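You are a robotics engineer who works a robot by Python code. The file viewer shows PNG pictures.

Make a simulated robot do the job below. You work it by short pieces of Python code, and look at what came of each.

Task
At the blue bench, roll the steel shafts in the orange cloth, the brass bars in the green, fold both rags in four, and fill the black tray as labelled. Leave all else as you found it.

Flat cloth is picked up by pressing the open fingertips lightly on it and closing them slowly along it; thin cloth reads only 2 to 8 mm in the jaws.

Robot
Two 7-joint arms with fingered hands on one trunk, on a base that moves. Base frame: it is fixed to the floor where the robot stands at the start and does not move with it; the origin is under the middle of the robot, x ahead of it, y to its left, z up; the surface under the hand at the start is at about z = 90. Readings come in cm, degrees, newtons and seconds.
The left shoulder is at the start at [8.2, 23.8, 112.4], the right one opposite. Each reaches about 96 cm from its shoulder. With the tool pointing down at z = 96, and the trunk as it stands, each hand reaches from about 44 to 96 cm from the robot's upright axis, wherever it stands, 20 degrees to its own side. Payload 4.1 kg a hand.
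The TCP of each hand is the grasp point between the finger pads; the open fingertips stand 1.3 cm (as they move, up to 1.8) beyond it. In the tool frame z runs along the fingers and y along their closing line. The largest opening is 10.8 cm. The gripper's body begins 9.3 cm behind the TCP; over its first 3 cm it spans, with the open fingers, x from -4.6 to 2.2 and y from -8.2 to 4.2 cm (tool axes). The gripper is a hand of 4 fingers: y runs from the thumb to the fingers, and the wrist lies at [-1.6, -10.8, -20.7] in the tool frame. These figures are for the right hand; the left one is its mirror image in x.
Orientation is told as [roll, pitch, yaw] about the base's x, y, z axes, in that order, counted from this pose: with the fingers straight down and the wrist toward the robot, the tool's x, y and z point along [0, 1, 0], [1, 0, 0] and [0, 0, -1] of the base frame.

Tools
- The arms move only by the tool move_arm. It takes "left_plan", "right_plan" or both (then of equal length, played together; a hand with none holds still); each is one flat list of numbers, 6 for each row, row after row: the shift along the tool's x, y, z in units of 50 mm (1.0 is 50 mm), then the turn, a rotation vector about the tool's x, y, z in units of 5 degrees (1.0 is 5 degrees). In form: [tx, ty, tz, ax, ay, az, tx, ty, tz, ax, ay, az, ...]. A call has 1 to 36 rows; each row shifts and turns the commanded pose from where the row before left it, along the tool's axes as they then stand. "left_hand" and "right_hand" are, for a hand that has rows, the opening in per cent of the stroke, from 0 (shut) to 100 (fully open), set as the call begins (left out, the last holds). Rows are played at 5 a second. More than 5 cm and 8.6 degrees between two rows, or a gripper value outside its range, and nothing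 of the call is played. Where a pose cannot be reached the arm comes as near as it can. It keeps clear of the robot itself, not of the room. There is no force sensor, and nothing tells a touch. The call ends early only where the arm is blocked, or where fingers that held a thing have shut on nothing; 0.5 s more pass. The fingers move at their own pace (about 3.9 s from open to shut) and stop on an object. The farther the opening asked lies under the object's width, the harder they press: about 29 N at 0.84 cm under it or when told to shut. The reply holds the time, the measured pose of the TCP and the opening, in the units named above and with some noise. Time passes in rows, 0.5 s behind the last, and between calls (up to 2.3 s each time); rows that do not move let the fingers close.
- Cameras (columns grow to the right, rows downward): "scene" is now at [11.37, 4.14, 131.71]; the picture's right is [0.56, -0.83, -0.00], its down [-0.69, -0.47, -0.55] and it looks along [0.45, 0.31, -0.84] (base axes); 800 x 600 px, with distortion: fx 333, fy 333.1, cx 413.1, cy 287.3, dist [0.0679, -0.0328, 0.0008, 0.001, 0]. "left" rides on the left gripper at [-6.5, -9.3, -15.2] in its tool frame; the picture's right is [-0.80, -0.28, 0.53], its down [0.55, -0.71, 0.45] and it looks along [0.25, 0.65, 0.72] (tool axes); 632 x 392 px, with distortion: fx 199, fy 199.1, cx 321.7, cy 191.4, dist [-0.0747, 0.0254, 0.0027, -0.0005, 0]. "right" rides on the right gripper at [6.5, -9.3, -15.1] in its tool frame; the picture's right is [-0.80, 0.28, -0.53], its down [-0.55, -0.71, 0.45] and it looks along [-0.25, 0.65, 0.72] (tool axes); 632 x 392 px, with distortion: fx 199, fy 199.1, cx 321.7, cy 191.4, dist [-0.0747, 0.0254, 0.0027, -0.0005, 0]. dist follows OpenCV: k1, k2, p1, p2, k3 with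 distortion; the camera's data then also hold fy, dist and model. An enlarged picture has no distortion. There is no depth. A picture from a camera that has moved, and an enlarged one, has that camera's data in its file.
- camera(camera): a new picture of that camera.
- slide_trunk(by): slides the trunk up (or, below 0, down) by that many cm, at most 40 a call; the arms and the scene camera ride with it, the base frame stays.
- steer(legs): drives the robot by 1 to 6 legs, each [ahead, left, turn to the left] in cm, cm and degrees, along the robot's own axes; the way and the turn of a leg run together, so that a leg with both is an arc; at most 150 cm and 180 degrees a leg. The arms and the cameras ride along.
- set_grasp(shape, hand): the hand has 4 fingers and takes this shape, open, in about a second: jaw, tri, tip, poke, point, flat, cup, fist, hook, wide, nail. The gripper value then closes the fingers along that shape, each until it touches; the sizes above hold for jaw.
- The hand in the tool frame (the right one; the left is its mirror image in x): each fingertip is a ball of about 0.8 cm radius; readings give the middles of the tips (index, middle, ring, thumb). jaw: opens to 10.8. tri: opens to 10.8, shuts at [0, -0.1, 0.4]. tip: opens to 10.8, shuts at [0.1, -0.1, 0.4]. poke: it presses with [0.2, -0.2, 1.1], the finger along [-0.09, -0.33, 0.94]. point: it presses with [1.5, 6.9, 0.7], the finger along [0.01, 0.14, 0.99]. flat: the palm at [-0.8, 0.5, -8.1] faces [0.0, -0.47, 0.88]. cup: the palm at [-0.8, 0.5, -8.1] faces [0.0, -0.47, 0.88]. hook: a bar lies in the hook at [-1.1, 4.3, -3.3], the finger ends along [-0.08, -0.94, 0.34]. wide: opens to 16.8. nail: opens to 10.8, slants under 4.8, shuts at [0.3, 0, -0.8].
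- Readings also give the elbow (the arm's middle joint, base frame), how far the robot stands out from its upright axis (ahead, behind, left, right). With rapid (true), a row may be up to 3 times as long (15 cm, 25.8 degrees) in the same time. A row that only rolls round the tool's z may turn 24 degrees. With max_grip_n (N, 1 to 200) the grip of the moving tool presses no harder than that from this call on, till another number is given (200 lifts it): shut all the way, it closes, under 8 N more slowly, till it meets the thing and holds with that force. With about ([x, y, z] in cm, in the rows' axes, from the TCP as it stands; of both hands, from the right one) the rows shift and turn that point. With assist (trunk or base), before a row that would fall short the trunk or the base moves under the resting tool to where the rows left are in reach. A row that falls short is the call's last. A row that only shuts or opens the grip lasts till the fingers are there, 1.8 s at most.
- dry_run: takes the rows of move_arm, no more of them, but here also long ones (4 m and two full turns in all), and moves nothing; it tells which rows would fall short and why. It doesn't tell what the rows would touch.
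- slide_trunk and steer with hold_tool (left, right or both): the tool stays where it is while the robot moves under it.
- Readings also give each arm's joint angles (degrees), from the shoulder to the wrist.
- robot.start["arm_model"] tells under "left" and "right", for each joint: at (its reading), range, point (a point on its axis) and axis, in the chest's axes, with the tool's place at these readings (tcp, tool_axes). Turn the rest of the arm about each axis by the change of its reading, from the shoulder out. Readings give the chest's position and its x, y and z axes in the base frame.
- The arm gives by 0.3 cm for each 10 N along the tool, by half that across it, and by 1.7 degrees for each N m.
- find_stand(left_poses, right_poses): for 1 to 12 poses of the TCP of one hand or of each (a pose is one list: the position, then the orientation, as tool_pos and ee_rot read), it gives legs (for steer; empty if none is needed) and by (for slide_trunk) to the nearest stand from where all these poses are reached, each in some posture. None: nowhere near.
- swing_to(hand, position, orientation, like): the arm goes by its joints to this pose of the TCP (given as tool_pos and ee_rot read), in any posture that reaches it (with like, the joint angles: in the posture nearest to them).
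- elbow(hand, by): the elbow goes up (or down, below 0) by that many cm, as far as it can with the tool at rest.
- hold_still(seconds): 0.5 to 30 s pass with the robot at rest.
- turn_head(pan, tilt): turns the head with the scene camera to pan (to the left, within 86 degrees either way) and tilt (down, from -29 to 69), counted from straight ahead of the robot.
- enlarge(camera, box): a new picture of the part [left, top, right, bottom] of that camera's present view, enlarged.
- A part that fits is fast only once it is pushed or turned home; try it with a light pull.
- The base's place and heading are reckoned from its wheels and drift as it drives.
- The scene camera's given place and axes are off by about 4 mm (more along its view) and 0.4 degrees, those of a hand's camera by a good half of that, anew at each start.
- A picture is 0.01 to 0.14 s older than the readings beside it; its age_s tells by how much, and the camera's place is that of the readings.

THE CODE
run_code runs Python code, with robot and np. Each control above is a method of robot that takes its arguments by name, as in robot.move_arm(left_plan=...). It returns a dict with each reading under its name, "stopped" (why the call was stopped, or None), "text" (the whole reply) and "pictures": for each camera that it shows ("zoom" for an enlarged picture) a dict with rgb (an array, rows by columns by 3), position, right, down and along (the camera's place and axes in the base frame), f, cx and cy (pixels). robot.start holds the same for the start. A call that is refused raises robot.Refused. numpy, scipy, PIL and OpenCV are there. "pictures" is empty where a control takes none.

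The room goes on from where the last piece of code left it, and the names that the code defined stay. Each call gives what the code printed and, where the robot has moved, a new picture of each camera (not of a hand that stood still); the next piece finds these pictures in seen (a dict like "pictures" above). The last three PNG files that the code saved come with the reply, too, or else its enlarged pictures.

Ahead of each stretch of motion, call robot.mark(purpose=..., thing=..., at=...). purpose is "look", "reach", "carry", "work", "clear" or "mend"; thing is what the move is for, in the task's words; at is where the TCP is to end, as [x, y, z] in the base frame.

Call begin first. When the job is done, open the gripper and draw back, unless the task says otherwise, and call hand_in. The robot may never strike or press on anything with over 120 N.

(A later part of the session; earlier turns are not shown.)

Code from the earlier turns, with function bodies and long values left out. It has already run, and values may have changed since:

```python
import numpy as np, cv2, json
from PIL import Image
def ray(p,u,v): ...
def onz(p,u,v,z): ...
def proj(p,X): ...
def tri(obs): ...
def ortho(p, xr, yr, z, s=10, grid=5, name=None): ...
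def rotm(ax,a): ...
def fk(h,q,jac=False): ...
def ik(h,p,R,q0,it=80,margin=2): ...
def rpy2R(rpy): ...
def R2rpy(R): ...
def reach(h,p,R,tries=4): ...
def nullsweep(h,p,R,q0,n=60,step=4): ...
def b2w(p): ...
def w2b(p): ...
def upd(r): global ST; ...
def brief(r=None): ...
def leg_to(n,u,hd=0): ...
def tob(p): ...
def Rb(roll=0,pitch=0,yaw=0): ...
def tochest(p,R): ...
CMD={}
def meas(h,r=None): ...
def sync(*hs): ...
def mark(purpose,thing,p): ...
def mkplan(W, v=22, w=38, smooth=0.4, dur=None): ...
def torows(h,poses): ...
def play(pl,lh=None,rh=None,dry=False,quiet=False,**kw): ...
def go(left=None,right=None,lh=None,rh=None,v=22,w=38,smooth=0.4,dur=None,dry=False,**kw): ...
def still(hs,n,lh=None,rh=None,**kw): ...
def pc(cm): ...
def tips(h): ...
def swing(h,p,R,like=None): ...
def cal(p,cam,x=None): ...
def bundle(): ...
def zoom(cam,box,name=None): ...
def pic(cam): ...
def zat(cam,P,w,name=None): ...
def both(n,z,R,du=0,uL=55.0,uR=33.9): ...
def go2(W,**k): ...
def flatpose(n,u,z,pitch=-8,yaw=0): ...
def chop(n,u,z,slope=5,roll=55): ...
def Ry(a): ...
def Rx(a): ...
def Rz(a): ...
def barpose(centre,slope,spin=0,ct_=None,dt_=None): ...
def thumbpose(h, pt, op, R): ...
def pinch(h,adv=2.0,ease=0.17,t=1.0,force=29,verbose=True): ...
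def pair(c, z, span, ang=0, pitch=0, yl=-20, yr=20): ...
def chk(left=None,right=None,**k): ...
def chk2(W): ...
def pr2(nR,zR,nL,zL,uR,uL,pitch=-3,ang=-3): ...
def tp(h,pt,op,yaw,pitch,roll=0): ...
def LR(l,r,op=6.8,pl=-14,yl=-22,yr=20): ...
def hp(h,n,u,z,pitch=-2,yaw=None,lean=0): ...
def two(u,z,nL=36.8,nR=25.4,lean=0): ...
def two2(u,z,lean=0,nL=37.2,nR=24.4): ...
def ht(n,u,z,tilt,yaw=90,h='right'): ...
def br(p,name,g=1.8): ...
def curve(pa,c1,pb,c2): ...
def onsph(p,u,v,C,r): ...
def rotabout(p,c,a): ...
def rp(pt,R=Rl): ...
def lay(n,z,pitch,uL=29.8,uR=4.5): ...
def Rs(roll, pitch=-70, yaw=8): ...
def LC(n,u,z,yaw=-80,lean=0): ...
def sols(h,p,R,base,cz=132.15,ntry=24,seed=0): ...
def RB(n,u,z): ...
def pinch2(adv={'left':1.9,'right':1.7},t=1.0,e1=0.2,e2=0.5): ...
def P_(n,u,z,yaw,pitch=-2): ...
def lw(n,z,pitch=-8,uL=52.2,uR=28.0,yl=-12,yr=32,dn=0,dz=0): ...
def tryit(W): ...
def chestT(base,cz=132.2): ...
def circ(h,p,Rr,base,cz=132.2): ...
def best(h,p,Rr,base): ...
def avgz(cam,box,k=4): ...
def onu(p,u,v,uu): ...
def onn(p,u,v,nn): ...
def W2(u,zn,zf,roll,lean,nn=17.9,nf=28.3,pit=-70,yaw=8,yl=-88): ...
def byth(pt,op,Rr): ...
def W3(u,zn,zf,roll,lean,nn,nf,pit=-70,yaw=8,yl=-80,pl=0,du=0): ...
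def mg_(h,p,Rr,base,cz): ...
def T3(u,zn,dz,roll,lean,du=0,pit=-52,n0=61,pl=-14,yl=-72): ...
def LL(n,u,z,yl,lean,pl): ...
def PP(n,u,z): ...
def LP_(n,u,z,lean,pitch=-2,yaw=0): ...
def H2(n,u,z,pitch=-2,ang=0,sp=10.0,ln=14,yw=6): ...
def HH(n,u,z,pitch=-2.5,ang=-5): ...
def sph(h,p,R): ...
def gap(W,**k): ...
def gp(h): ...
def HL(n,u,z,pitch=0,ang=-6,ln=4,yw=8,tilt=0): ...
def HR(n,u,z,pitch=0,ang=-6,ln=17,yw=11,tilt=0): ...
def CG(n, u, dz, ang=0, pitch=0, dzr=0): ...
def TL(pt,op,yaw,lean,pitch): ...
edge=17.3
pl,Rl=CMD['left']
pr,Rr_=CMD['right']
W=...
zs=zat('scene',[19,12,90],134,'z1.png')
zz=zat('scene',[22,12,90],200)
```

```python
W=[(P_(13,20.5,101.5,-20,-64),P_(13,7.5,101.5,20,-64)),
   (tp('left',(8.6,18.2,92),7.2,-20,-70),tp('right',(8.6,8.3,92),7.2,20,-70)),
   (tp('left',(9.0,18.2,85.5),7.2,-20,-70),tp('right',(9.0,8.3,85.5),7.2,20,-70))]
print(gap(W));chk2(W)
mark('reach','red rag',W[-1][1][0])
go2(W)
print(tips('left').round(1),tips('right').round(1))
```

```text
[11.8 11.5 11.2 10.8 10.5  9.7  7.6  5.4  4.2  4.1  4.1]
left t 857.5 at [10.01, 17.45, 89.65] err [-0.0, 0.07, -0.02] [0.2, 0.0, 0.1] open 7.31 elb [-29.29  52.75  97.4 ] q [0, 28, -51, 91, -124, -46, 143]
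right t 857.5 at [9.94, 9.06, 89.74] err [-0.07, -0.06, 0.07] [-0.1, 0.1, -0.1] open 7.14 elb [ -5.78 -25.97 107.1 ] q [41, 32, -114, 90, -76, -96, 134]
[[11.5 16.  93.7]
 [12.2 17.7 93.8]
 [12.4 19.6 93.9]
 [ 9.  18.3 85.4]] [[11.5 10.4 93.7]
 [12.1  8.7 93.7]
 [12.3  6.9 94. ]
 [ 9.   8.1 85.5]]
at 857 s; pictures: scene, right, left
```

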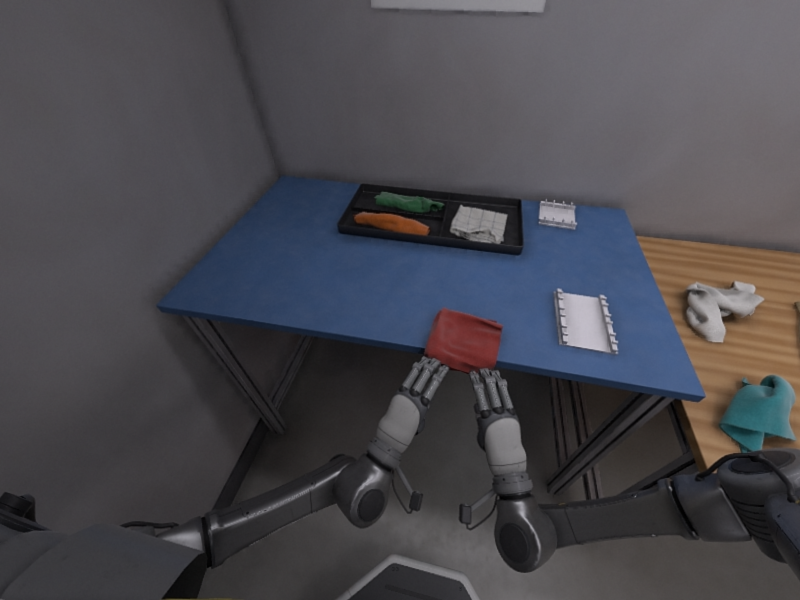

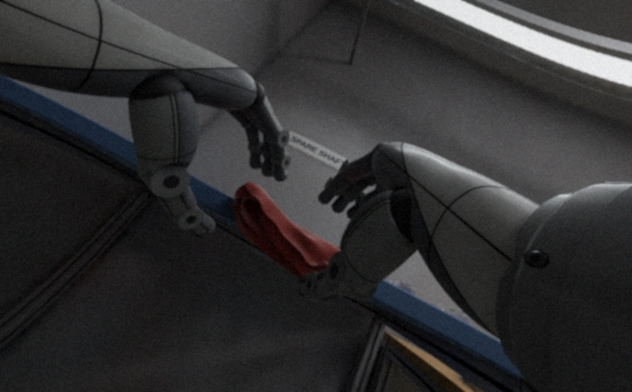

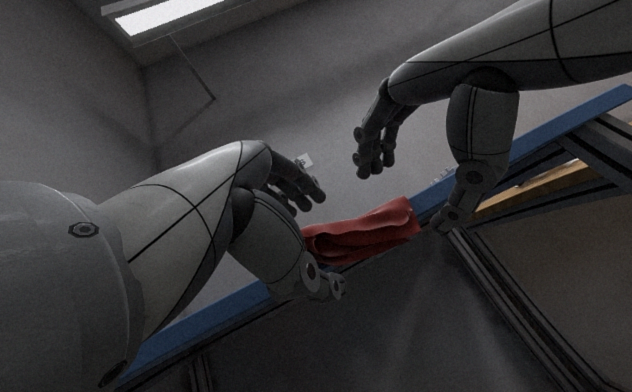

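```python
zl=avgz('left',[285,175,445,275],4);zr=avgz('right',[210,175,370,295],4)
def front(p,nn,ur=(0,26),zr_=(83,97),s=32,name=None,g=2.0):
    us=np.arange(ur[1],ur[0],-1/s);zz=np.arange(zr_[1],zr_[0],-1/s)
    Z,U=np.meshgrid(zz,us,indexing='ij');P=np.stack([np.full(Z.size,nn),U.ravel(),Z.ravel()],1)
    uv=proj(p,P).astype(np.float32)
    im=cv2.remap(np.ascontiguousarray(p['rgb']),uv[:,0].reshape(Z.shape),uv[:,1].reshape(Z.shape),cv2.INTER_CUBIC)
    im=(255*np.clip(im.astype(float)*g/255,0,1)**0.85).astype(np.uint8);ov=im.copy()
    for z in range(int(zr_[0]),int(zr_[1])+1,1):
        r=int((zr_[1]-z)*s);cv2.line(ov,(0,r),(im.shape[1],r),(255,255,0),1)
    for u in range(int(ur[0]),int(ur[1])+1,2):
        c=int((ur[1]-u)*s);cv2.line(ov,(c,0),(c,im.shape[0]),(255,255,0),1)
    im=cv2.addWeighted(im,0.85,ov,0.15,0)
    for z in range(int(zr_[0]),int(zr_[1])+1,1): cv2.putText(im,str(z),(2,int((zr_[1]-z)*s)-2),0,0.4,(255,255,0),1)
    for u in range(int(ur[0]),int(ur[1])+1,2): cv2.putText(im,str(u),(int((ur[1]-u)*s)+2,12),0,0.4,(255,255,0),1)
    if name: Image.fromarray(im).save(name)
    return im
a=front(zl,15);b=front(zr,15);Image.fromarray(np.vstack([a,b])).save('f.png')
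br(zl,'zl.png',2);br(zr,'zr.png',2);print(zl['position'],zr['position'])
```

```text
[-8.3  17.22 86.05] [-8.61  9.55 86.  ]
at 857 s; pictures: f.png, zl.png, zr.png
```

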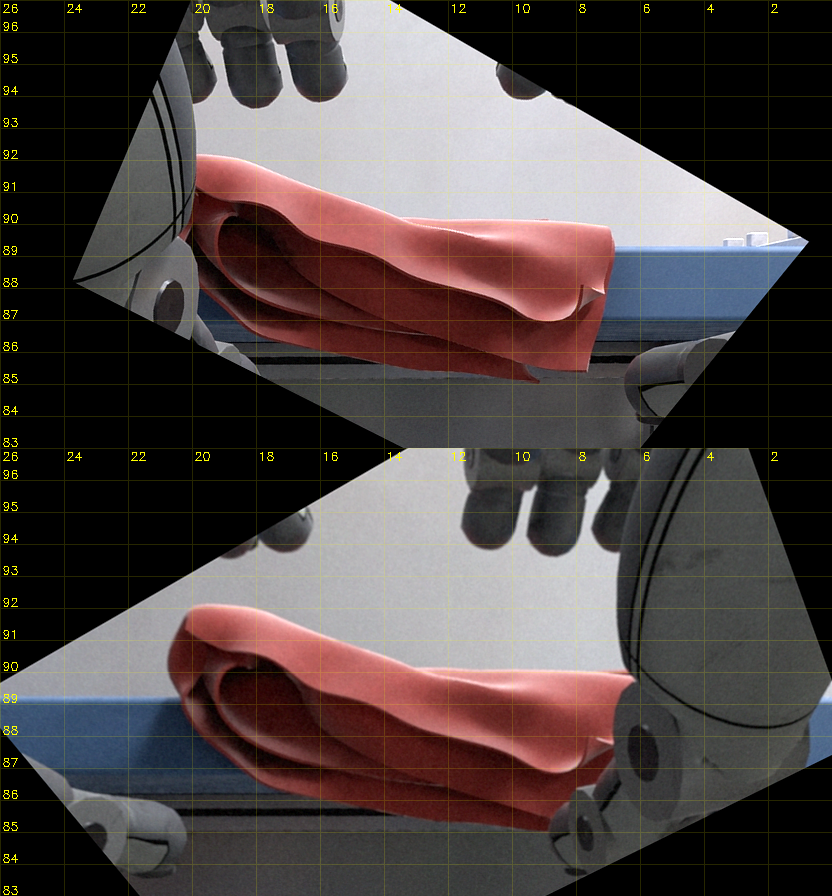

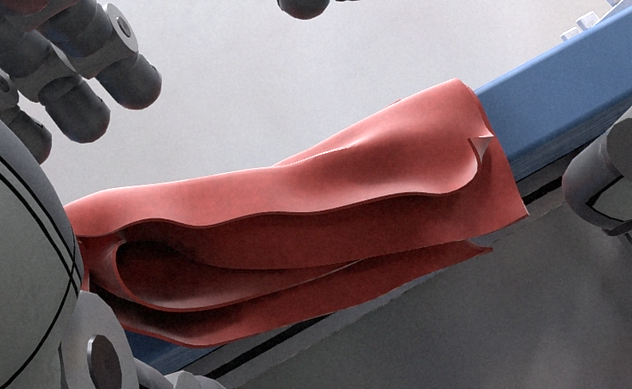

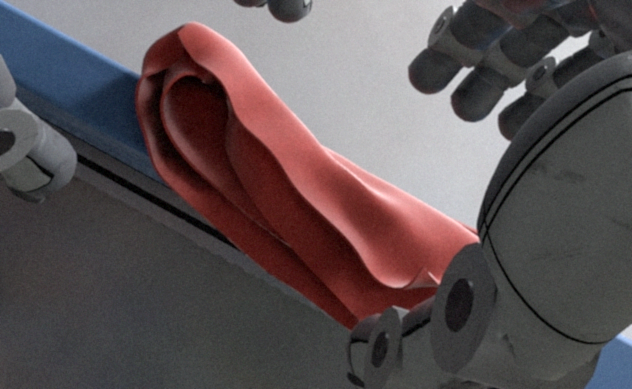

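```python
eL,eR=17.8,17.95;uL,uR=17.8,10.2;op=8.2;yw=24
def TT(dn,zl_,zr_): return (tp('left',(eL+dn,uL,zl_),op,-yw,-70),tp('right',(eR+dn,uR,zr_),op,yw,-70))
W=[TT(-5,84.6,83.5),TT(-0.3,84.6,83.5),TT(-0.5,85.6,85.2),TT(-1.0,86.7,86.7),TT(-1.1,88.8,88.8)]
print(gap(W,v=7));chk2(W)
mark('reach','red rag',W[-1][1][0])
go2(W,v=[7,7,5,5,5],smooth=0.3,lh=op/10.8*100-1,rh=op/10.8*100)
print(tips('left').round(1),tips('right').round(1))
zl=avgz('left',[265,135,465,295],2);zr=avgz('right',[170,135,370,295],2);br(zl,'zl.png',2);br(zr,'zr.png',2)
zat('scene',[19,12,90],160,'z1.png');
```

```text
[4.1 4.1 4.2 3.7 3.3 3.3 3.3 3.2 3.2 3.2 3.2 3.2 3.2]
left t 860.6 at [17.77, 16.84, 93.49] err [-0.01, 0.07, 0.05] [0.1, 0.0, 0.1] open 7.99 elb [-22.85  53.23  98.5 ] q [9, 29, -48, 90, -120, -38, 146]
right t 860.6 at [17.87, 11.23, 93.48] err [-0.05, -0.0, 0.04] [-0.0, -0.0, -0.3] open 8.26 elb [ -1.51 -25.42 111.3 ] q [49, 34, -111, 88, -72, -87, 139]
[[19.3 15.3 97.8]
 [20.1 16.9 97.9]
 [20.4 18.8 98. ]
 [16.8 17.9 88.8]] [[19.3 12.8 98. ]
 [20.2 11.1 97.9]
 [20.5  9.3 98.1]
 [16.8 10.2 88.7]]
at 861 s; pictures: scene, right, left, zl.png, zr.png, z1.png
```

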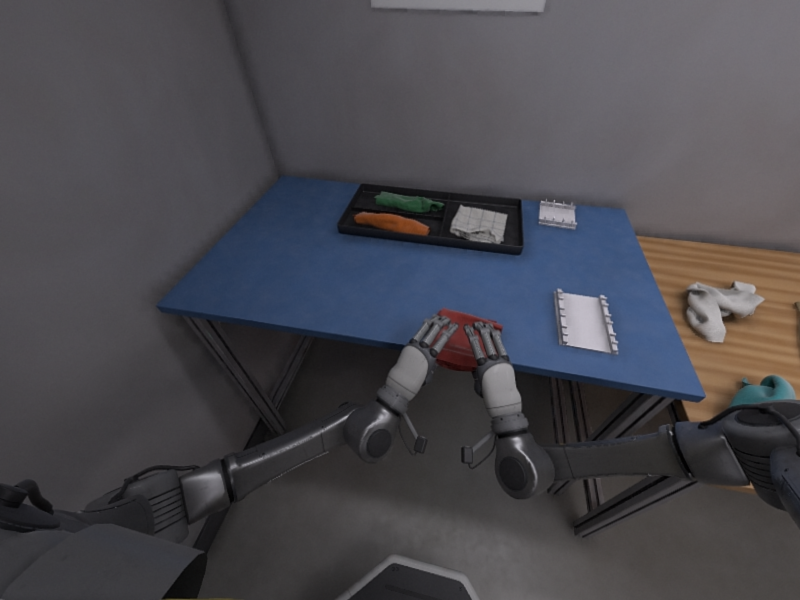

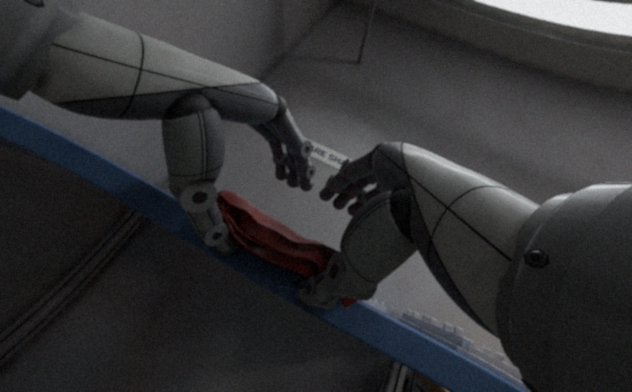

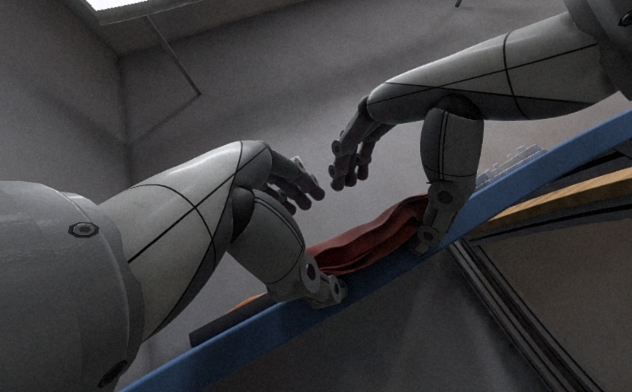

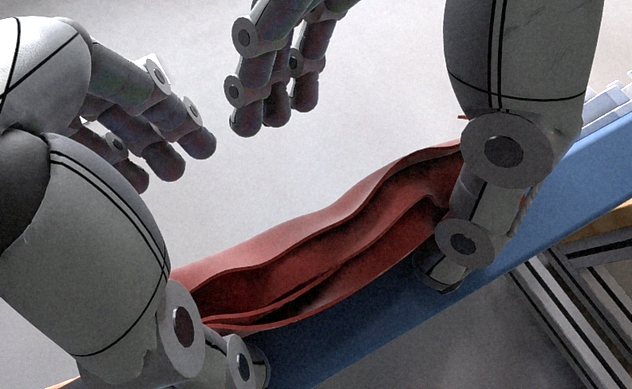

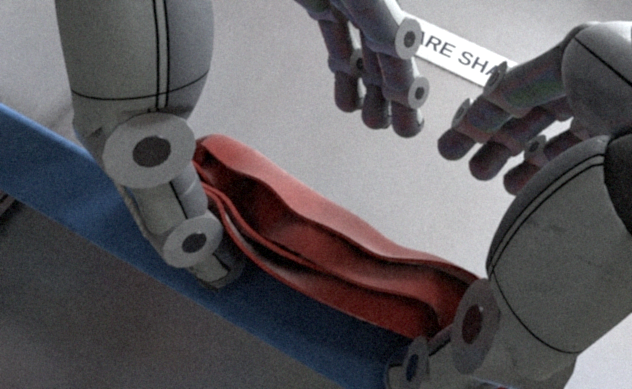

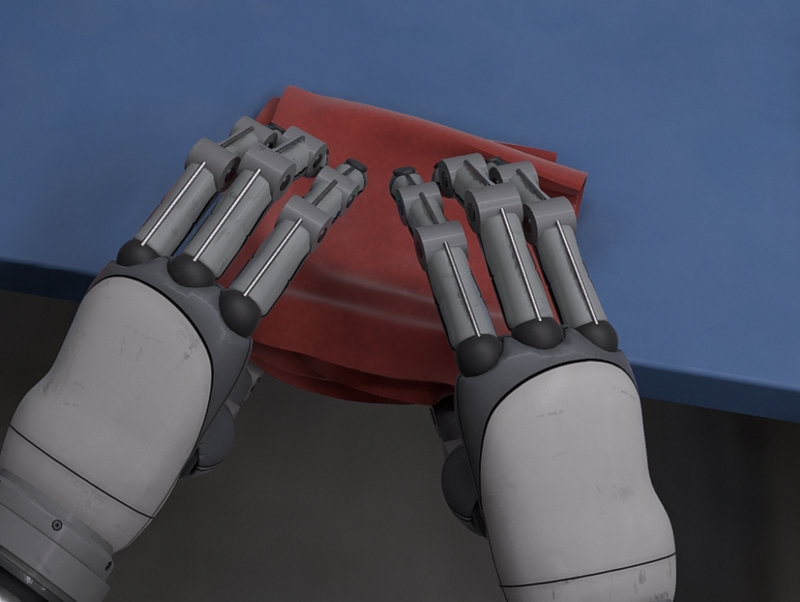

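```python
W=[(P_(eL-0.75,17.6,91.6,-yw,-70),P_(eR-0.75,10.4,91.6,yw,-70))]*2
print(gap(W,dur=[2.6,0.9]));chk2(W)
mark('reach','red rag',W[-1][1][0])
go2(W,dur=[2.6,0.9],smooth=0.2,lh=0,rh=0,max_grip_n=29)
print(gp('left'),gp('right'))
zl=avgz('left',[265,155,445,295],2);zr=avgz('right',[190,155,370,295],2);br(zl,'zl.png',2);br(zr,'zr.png',2)
zat('scene',[19,12,90],160,'z1.png');
```

```text
[3.2 3.3 3.4 3.5 3.7 3.8 3.9 4.  4.2 4.3 4.4 4.5 4.7 4.8 4.8 4.8 4.8 4.8 4.8 4.8]
left t 868.5 at [17.02, 17.21, 91.73] err [-0.03, -0.39, 0.13] [-0.1, -0.2, 0.0] open 0.0 elb [-22.88  53.46  98.6 ] q [9, 29, -50, 87, -122, -42, 149]
right t 868.5 at [17.16, 10.8, 91.64] err [-0.04, 0.4, 0.04] [0.3, 0.0, -0.0] open 0.0 elb [ -2.31 -25.28 110.2 ] q [47, 33, -112, 85, -74, -88, 141]
[1.39, 1.33, 1.08] [1.55, 1.51, 1.21]
at 869 s; pictures: scene, right, left, zl.png, zr.png, z1.png
```

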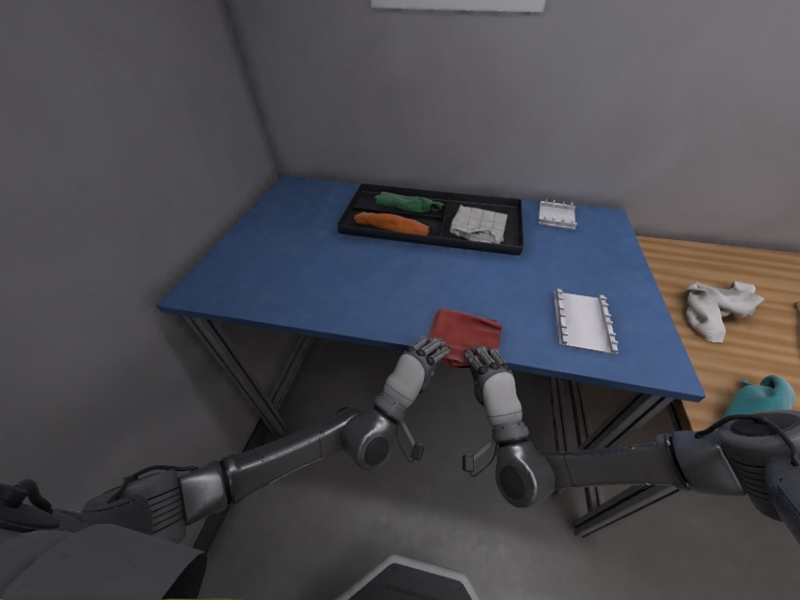

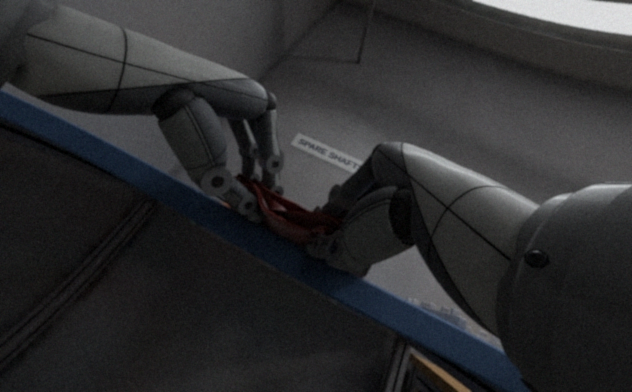

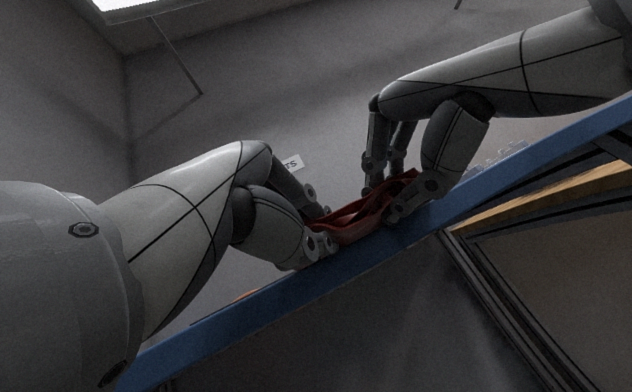

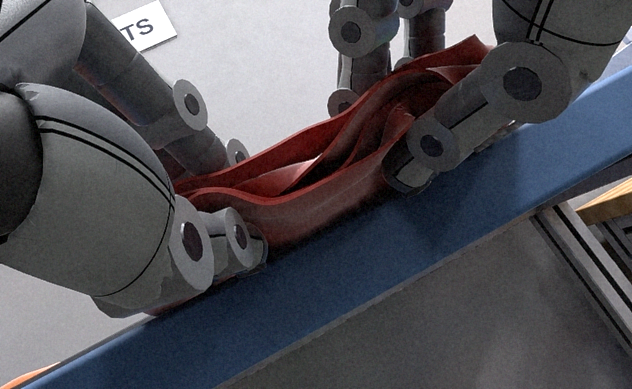

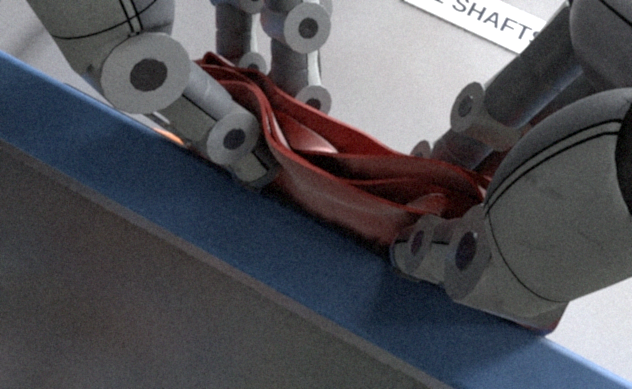

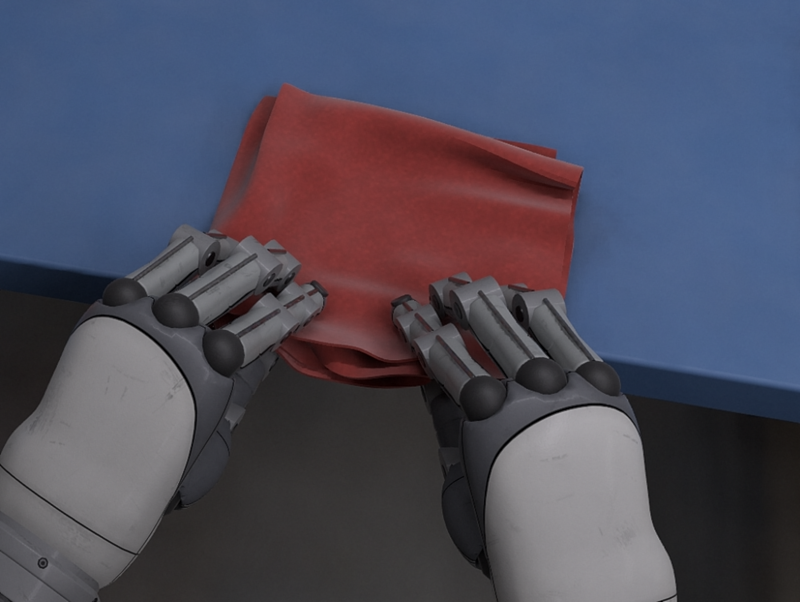

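```python
def RP(n,z,pitch,uc=14.0,sp=3.65,yw=24): return (P_(n,uc+sp,z,-yw,pitch),P_(n,uc-sp,z,yw,pitch))
W=[RP(17.5,95,-66),RP(20.5,101,-54),RP(26,106.5,-44),RP(30,110,-40)]
print(gap(W,v=10));chk2(W)
mark('carry','red rag',W[-1][1][0])
go2(W,v=10,w=30,lh=0,rh=0)
print(gp('left'),gp('right'))
zat('scene',[30,13,103],200,'z1.png');
```

```text
[4.8 4.7 4.5 4.2 3.9 3.6 3.3 3.1 2.9 2.7 2.5 2.4 2.3 2.2]
left t 872.0 at [29.82, 17.18, 109.98] err [-0.18, -0.47, -0.02] [-0.3, 0.0, -0.3] open 0.0 elb [ -5.96  55.25 108.8 ] q [37, 36, -53, 115, -10, -50, 64]
right t 872.0 at [29.88, 10.88, 109.98] err [-0.12, 0.53, -0.02] [0.5, -0.2, 0.1] open 0.0 elb [  4.  -29.9 131.7] q [77, 50, -104, 113, -22, -57, 121]
[1.49, 1.52, 1.08] [1.63, 1.46, 1.21]
at 873 s; pictures: scene, right, left, z1.png
```

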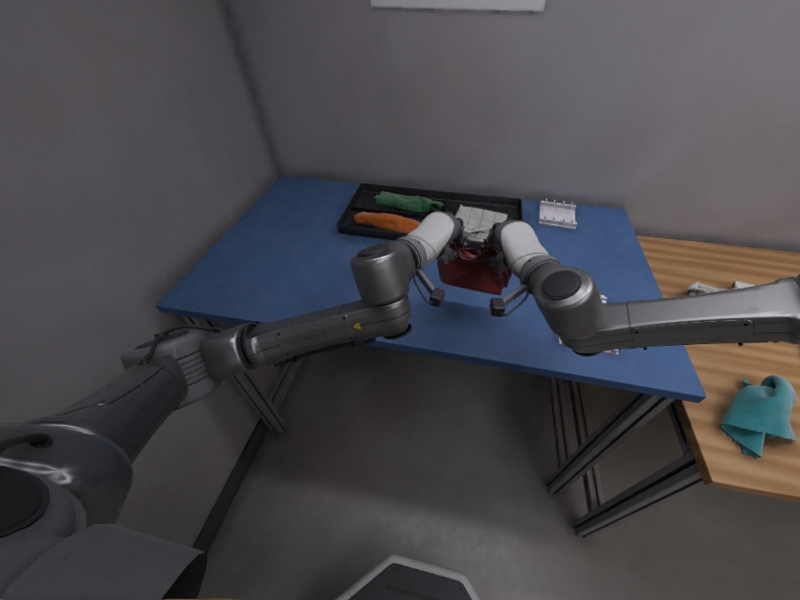

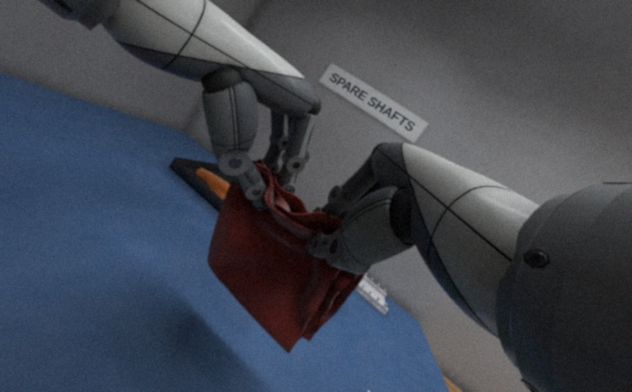

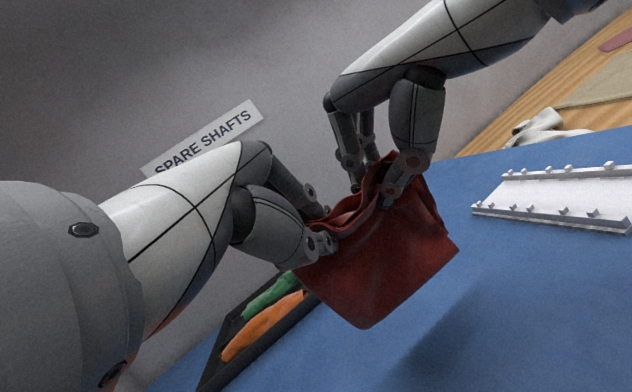

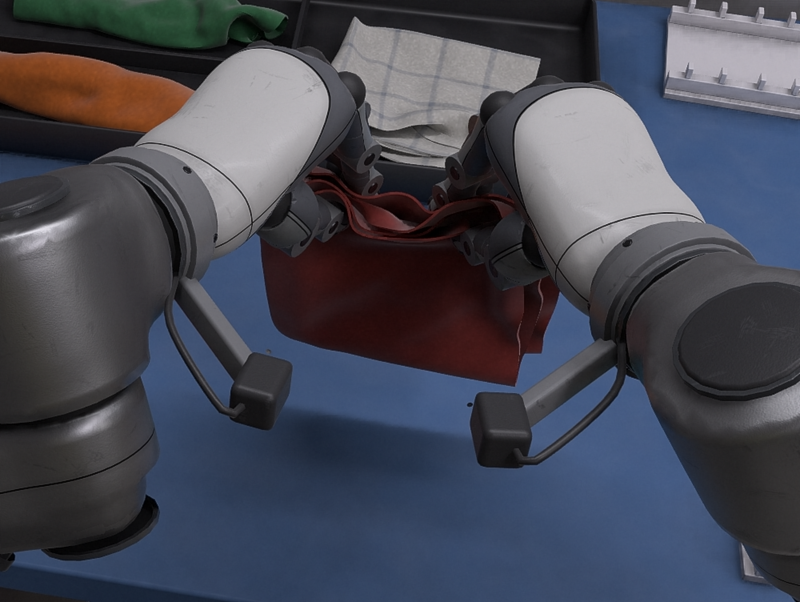

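```python
zs=zat('scene',[30,13,103],200);pl_=pic('left');pr_=pic('right')
print('BR',tri([(zs,516,385),(pl_,459,251),(pr_,290,351)]))
print('BL',tri([(zs,282,333),(pl_,365,328),(pr_,208,260)]))
print(tips('left').round(1),tips('right').round(1))
for base in [(-10,12.3,0),(-8.5,12.3,0)]:
    print(base,[[mg_(h,*RP(n,z,pt,12.8)[i],base,132.4) for i,h in enumerate(('left','right'))] for n,z,pt in [(76,108,-40),(72,103,-40),(63,94.5,-42)]])
```

```text
BR (array([30.18,  6.18, 97.77]), [0.17, 0.04, 0.13])
BL (array([31.26, 19.72, 98.06]), [0.2, 0.17, 0.07])
[[ 30.   16.1 109.9]
 [ 30.8  17.7 109.9]
 [ 30.9  19.7 110. ]
 [ 29.2  17.3 109. ]] [[ 30.   12.  109.9]
 [ 30.7  10.4 109.7]
 [ 31.1   8.3 109.9]
 [ 29.3  10.6 108.9]]
(-10, 12.3, 0) [[(57, 69), (56, 69)], [(57, 73), (57, 73)], [(56, 80), (57, 80)]]
(-8.5, 12.3, 0) [[(59, 73), (58, 73)], [(59, 77), (59, 77)], [(56, 83), (56, 83)]]
at 873 s; pictures: 1800_zoom.png
```

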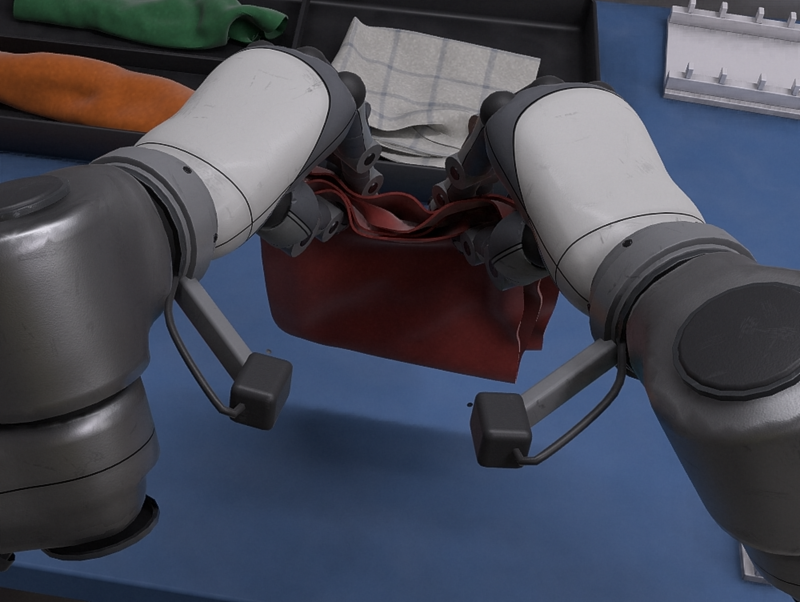

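```python
mark('carry','red rag',[58,9.3,110])
upd(robot.steer(legs=[leg_to(-10,12.4,0)]));sync();brief();print(gp('left'),gp('right'))
zs=zat('scene',[64,12,97],240,'z1.png')
```

```text
t 875.8 stopped None | robot n,u,hd [-10.56  11.83] 0.3 out [71.0, 29.0, 50.0, 51.0] chest z 132.41
  left nuz [57.33, 15.91, 109.96] rpy [ -0.3 -40.1 -24.1] open 0.0 jaw q [37.2, 36.3, -52.8, 114.5, -10.5, -50.5, 63.9] elb [ 21.51  53.93 108.8 ]
  right nuz [57.34, 9.63, 110.04] rpy [  0.3 -40.1  24.1] open 0.0 jaw q [77.7, 50.3, -104.4, 112.7, -21.9, -56.5, 120.4] elb [ 31.47 -31.21 131.9 ]
[1.36, 1.39, 0.95] [1.63, 1.46, 1.21]
at 876 s; pictures: scene, right, left, z1.png
```

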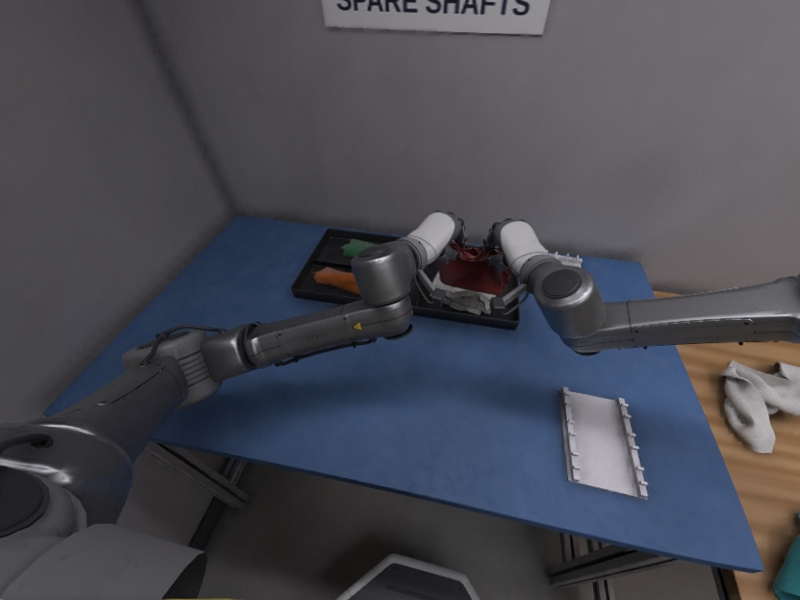

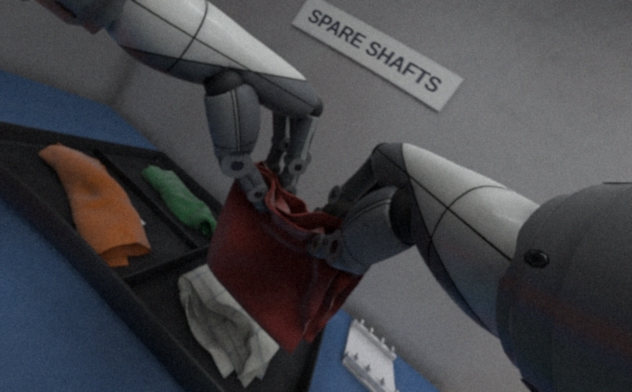

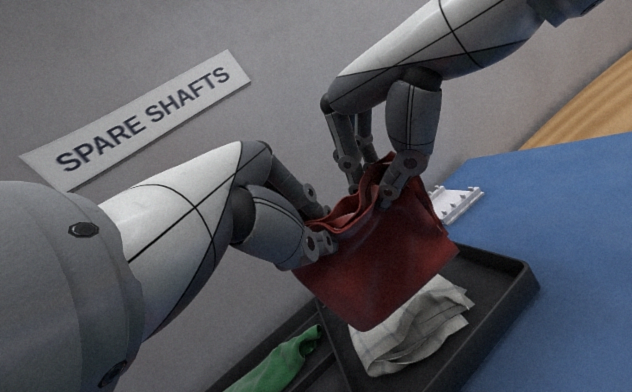

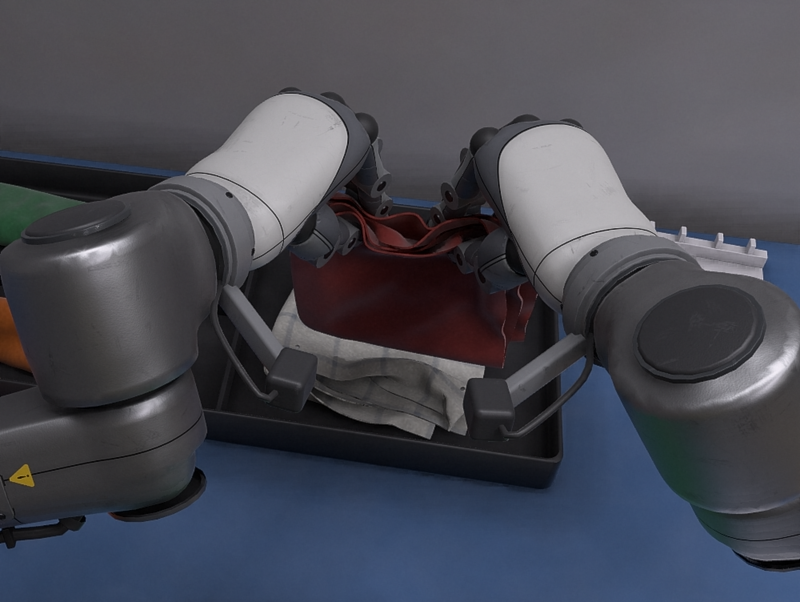

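```python
zs=zat('scene',[64,12,97],240)
for nm,uv in dict(fr_corner=(560,461),fr1=(230,413),fr2=(520,454),right_mid=(561,340),div_front=(221,408),div_mid=(246,310)).items(): print(nm,onz(zs,*uv,93.3).round(1))
for nm,uv in dict(w_a=(430,439),w_b=(466,432),w_l=(274,330),w_l2=(293,292)).items(): print(nm,onz(zs,*uv,91).round(1))
pl_=pic('left');pr_=pic('right')
print('BR',tri([(zs,504,368),(pl_,459,251),(pr_,290,351)]))
print('BL',tri([(zs,303,324),(pl_,365,328),(pr_,208,260)]))
a=ortho(pl_,(48,84),(-6,32),93.3,s=14,grid=2);b=ortho(pr_,(48,84),(-6,32),93.3,s=14,grid=2)
br({'rgb':np.hstack([a,b])},'o.png',1.8)
z=avgz('left',[320,240,540,392],2);br(z,'zl.png',1.6);zlw=z
z=avgz('right',[130,240,350,392],2);br(z,'zr.png',1.8);zrw=z
```

```text
fr_corner [54.5  0.1 93.3]
fr1 [54.  22.8 93.3]
fr2 [54.5  2.7 93.3]
right_mid [66.2 -0.1 93.3]
div_front [54.3 23.5 93.3]
div_mid [64.5 23.7 93.3]
w_a [56.5  8.7 91. ]
w_b [57.7  6.2 91. ]
w_l [65.1 21.5 91. ]
w_l2 [69.7 20.7 91. ]
BR (array([57.41,  4.96, 98.22]), [0.2, 0.13, 0.16])
BL (array([58.85, 18.55, 98.13]), [0.19, 0.16, 0.11])
at 876 s; pictures: o.png, zl.png, zr.png
```

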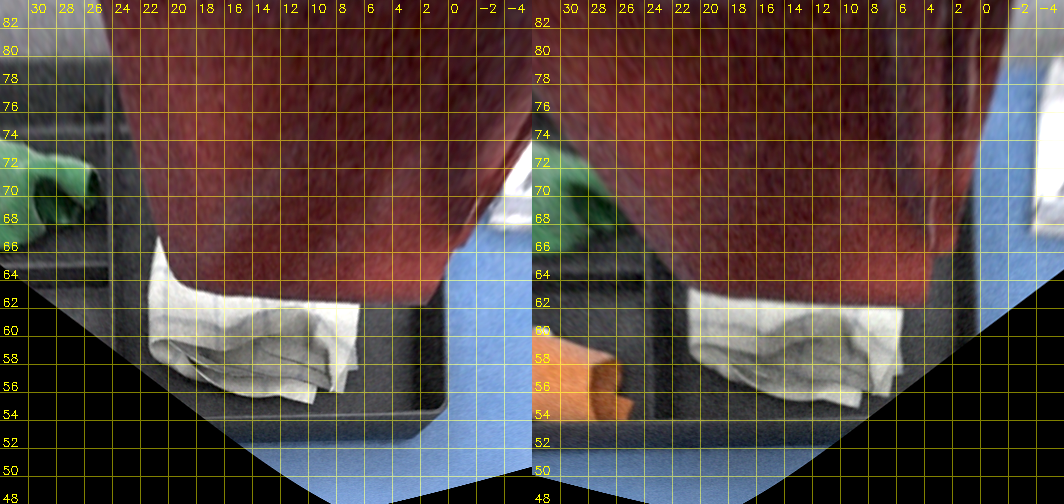

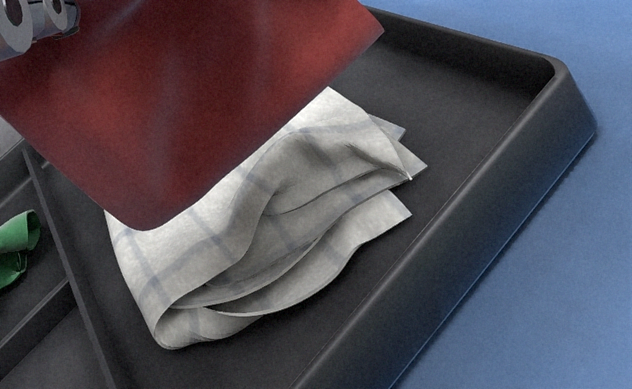

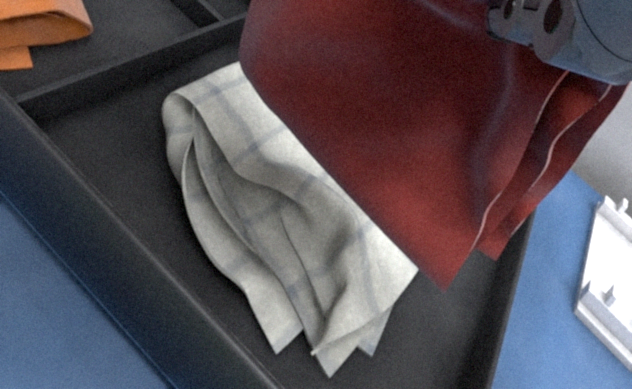

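```python
# keep the commanded hand spacing used at the grasp
CMD['left'],CMD['right']=meas('left'),meas('right')
print(CMD['left'][0],CMD['right'][0])
def RQ(n,z,pitch,uc=13.1,sp=3.2,yw=24): return (P_(n,uc+sp,z,-yw,pitch),P_(n,uc-sp,z,yw,pitch))
W=[RQ(66,109,-40),RQ(74.5,106.3,-40),RQ(76.3,104.5,-40),RQ(76.2,102.7,-40)]
print(gap(W,v=[12,12,7,5]));chk2(W)
```

```text
[ 57.33  15.91 109.96] [ 57.34   9.63 110.04]
[1.3 1.3 1.3 1.3 1.3 1.3 1.3 1.3 1.3 1.3 1.3 1.3 1.3]
at 876 s; pictures: scene
```

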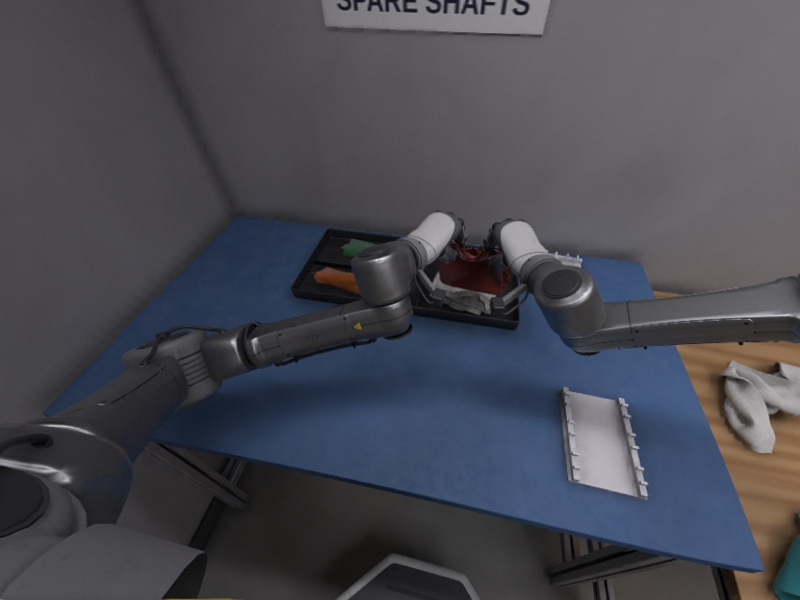

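```python
mark('carry','red rag',W[-1][1][0])
go2(W,v=[12,12,7,5],smooth=0.6,lh=0,rh=0)
print(gp('left'),gp('right'))
zs=zat('scene',[72,12,94],170,'z1.png')
z=avgz('left',[270,180,510,380],2);br(z,'zl.png',1.6);zlw=z
z=avgz('right',[150,180,390,380],2);br(z,'zr.png',1.8);zrw=z
```

```text
left t 879.7 at [76.26, 16.06, 102.73] err [0.06, -0.24, 0.03] [-0.4, -0.2, -0.1] open 0.0 elb [ 27.69  43.59 110.1 ] q [48, 22, -48, 66, -10, -19, 62]
right t 879.7 at [76.29, 10.01, 102.63] err [0.09, 0.11, -0.07] [0.3, -0.1, 0.1] open 0.0 elb [ 33.82 -22.09 123.  ] q [69, 32, -92, 60, -40, -23, 136]
[1.34, 1.36, 0.95] [1.52, 1.59, 1.21]
at 880 s; pictures: scene, right, left, z1.png, zl.png, zr.png
```

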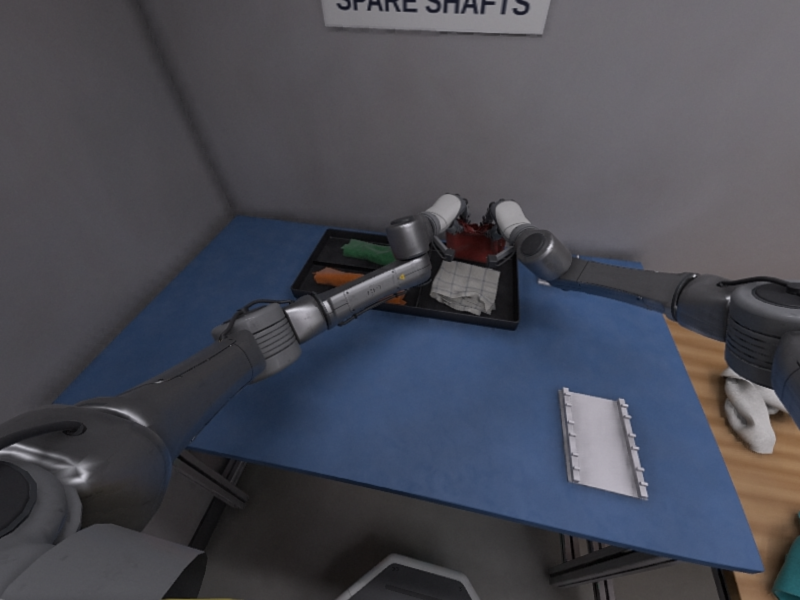

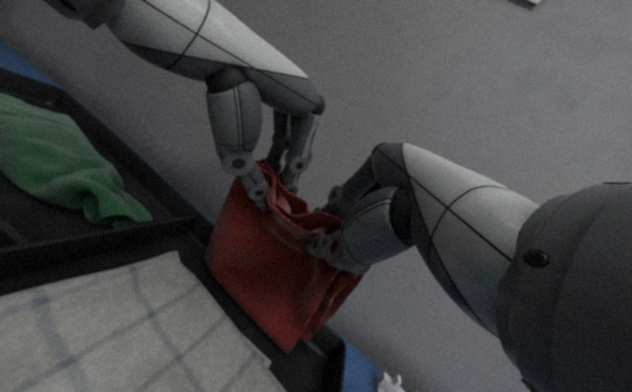

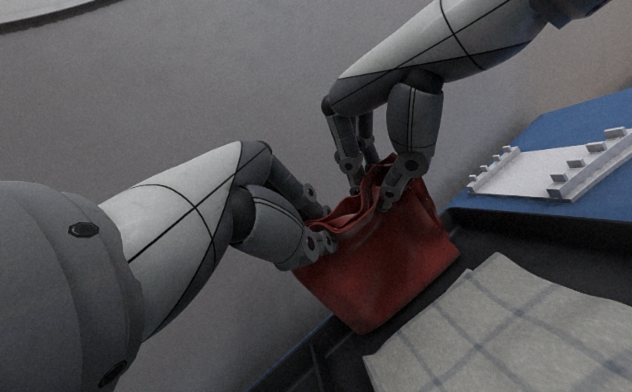

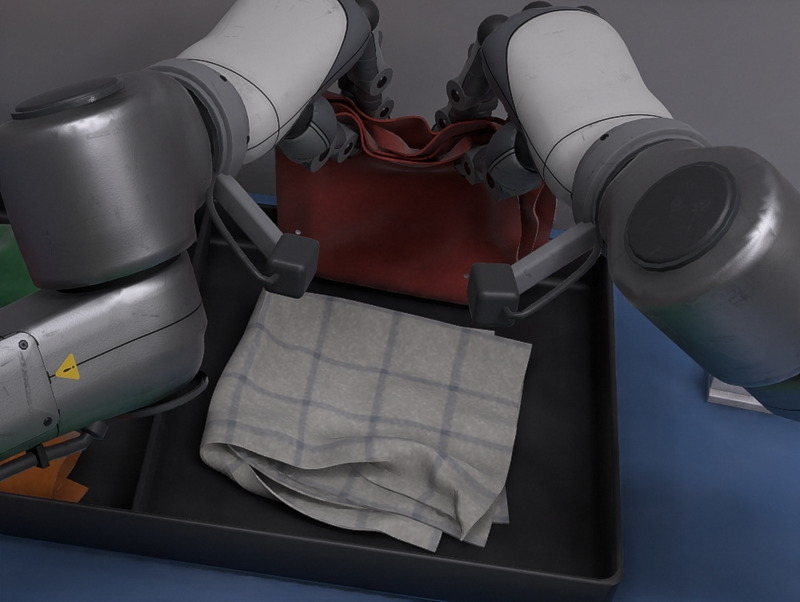

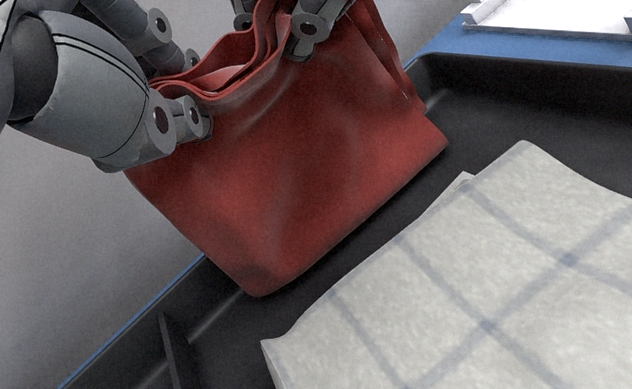

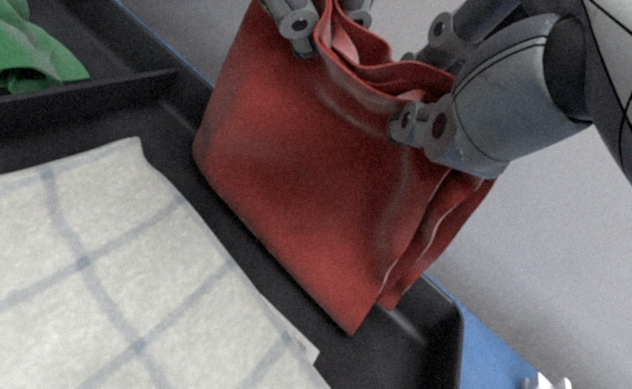

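```python
print('BR',tri([(zlw,447,144),(zrw,352,336)]))
print('BL',tri([(zlw,256,296),(zrw,194,155)]))
print('white far left',tri([(zlw,262,341),(zrw,140,138)]),'far right low',tri([(zlw,468,173),(zrw,319,351),(zs,494,332)]),'far right top',tri([(zlw,525,140),(zs,531,344)]))
print('back rim',onz(zlw,430,52,93.3).round(1),onz(zrw,425,272,93.3).round(1),onz(zrw,178,68,93.3).round(1))
W=[RQ(75.4,101.8,-40),RQ(72.5,100.2,-42),RQ(69,98.0,-45),RQ(66.3,96.2,-47),RQ(64.8,95.2,-48)]
print(gap(W,v=7));chk2(W)
```

```text
BR (array([76.6 ,  5.28, 90.24]), [0.05, 0.05])
BL (array([79.16, 19.69, 89.28]), [0.17, 0.17])
white far left (array([73.64, 19.97, 92.62]), [0.03, 0.03]) far right low (array([74.72,  6.42, 90.07]), [0.05, 0.04, 0.01]) far right top (array([72.32,  4.5 , 91.71]), [0.0, 0.0])
back rim [79.7  0.6 93.3] [80.2  3.6 93.3] [78.6 23.8 93.3]
[1.3 1.4 1.4 1.5 1.6 1.7 1.8 1.8 1.9 2.  2.  2.1]
at 880 s; pictures: scene
```

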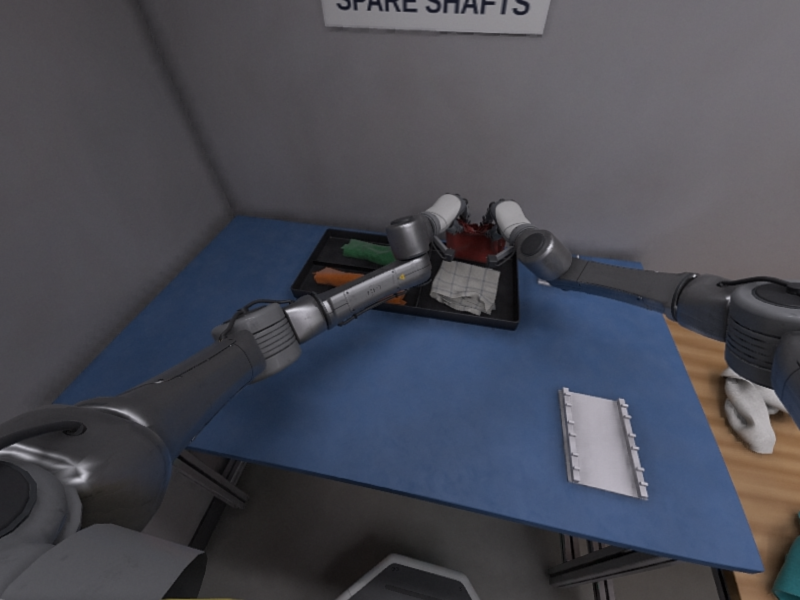

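```python
W=[RQ(75.2,102.1,-40),RQ(72.2,100.5,-42),RQ(68.8,98.3,-45),RQ(66.0,96.5,-47),RQ(64.0,95.4,-48)]
chk2(W);mark('carry','red rag',W[-1][1][0])
go2(W,v=7,smooth=0.4,lh=0,rh=0)
print(gp('left'),gp('right'));print(tips('left').round(1),tips('right').round(1))
zs=zat('scene',[67,12,94],150,'z1.png')
z=avgz('left',[240,150,480,350],2);br(z,'zl.png',1.6);zlw=z
z=avgz('right',[150,150,390,350],2);br(z,'zr.png',1.8);zrw=z
```

```text
left t 883.3 at [63.95, 16.1, 95.34] err [-0.05, -0.2, -0.06] [0.2, 0.0, -0.3] open 0.0 elb [13.5  41.15 98.2 ] q [21, 12, -31, 80, -35, -11, 57]
right t 883.3 at [64.01, 10.0, 95.39] err [0.01, 0.1, -0.01] [0.2, -0.0, -0.1] open 0.0 elb [ 29.19 -26.82 116.2 ] q [56, 36, -92, 77, -54, -44, 136]
[1.34, 1.37, 0.95] [1.52, 1.59, 1.21]
[[64.1 14.9 95.3]
 [64.8 16.6 95.3]
 [65.  18.6 95.4]
 [63.6 16.2 94.3]] [[64.1 11.2 95.3]
 [65.   9.6 95.3]
 [65.3  7.5 95.3]
 [63.6  9.8 94.2]]
at 883 s; pictures: scene, right, left, z1.png, zl.png, zr.png
```

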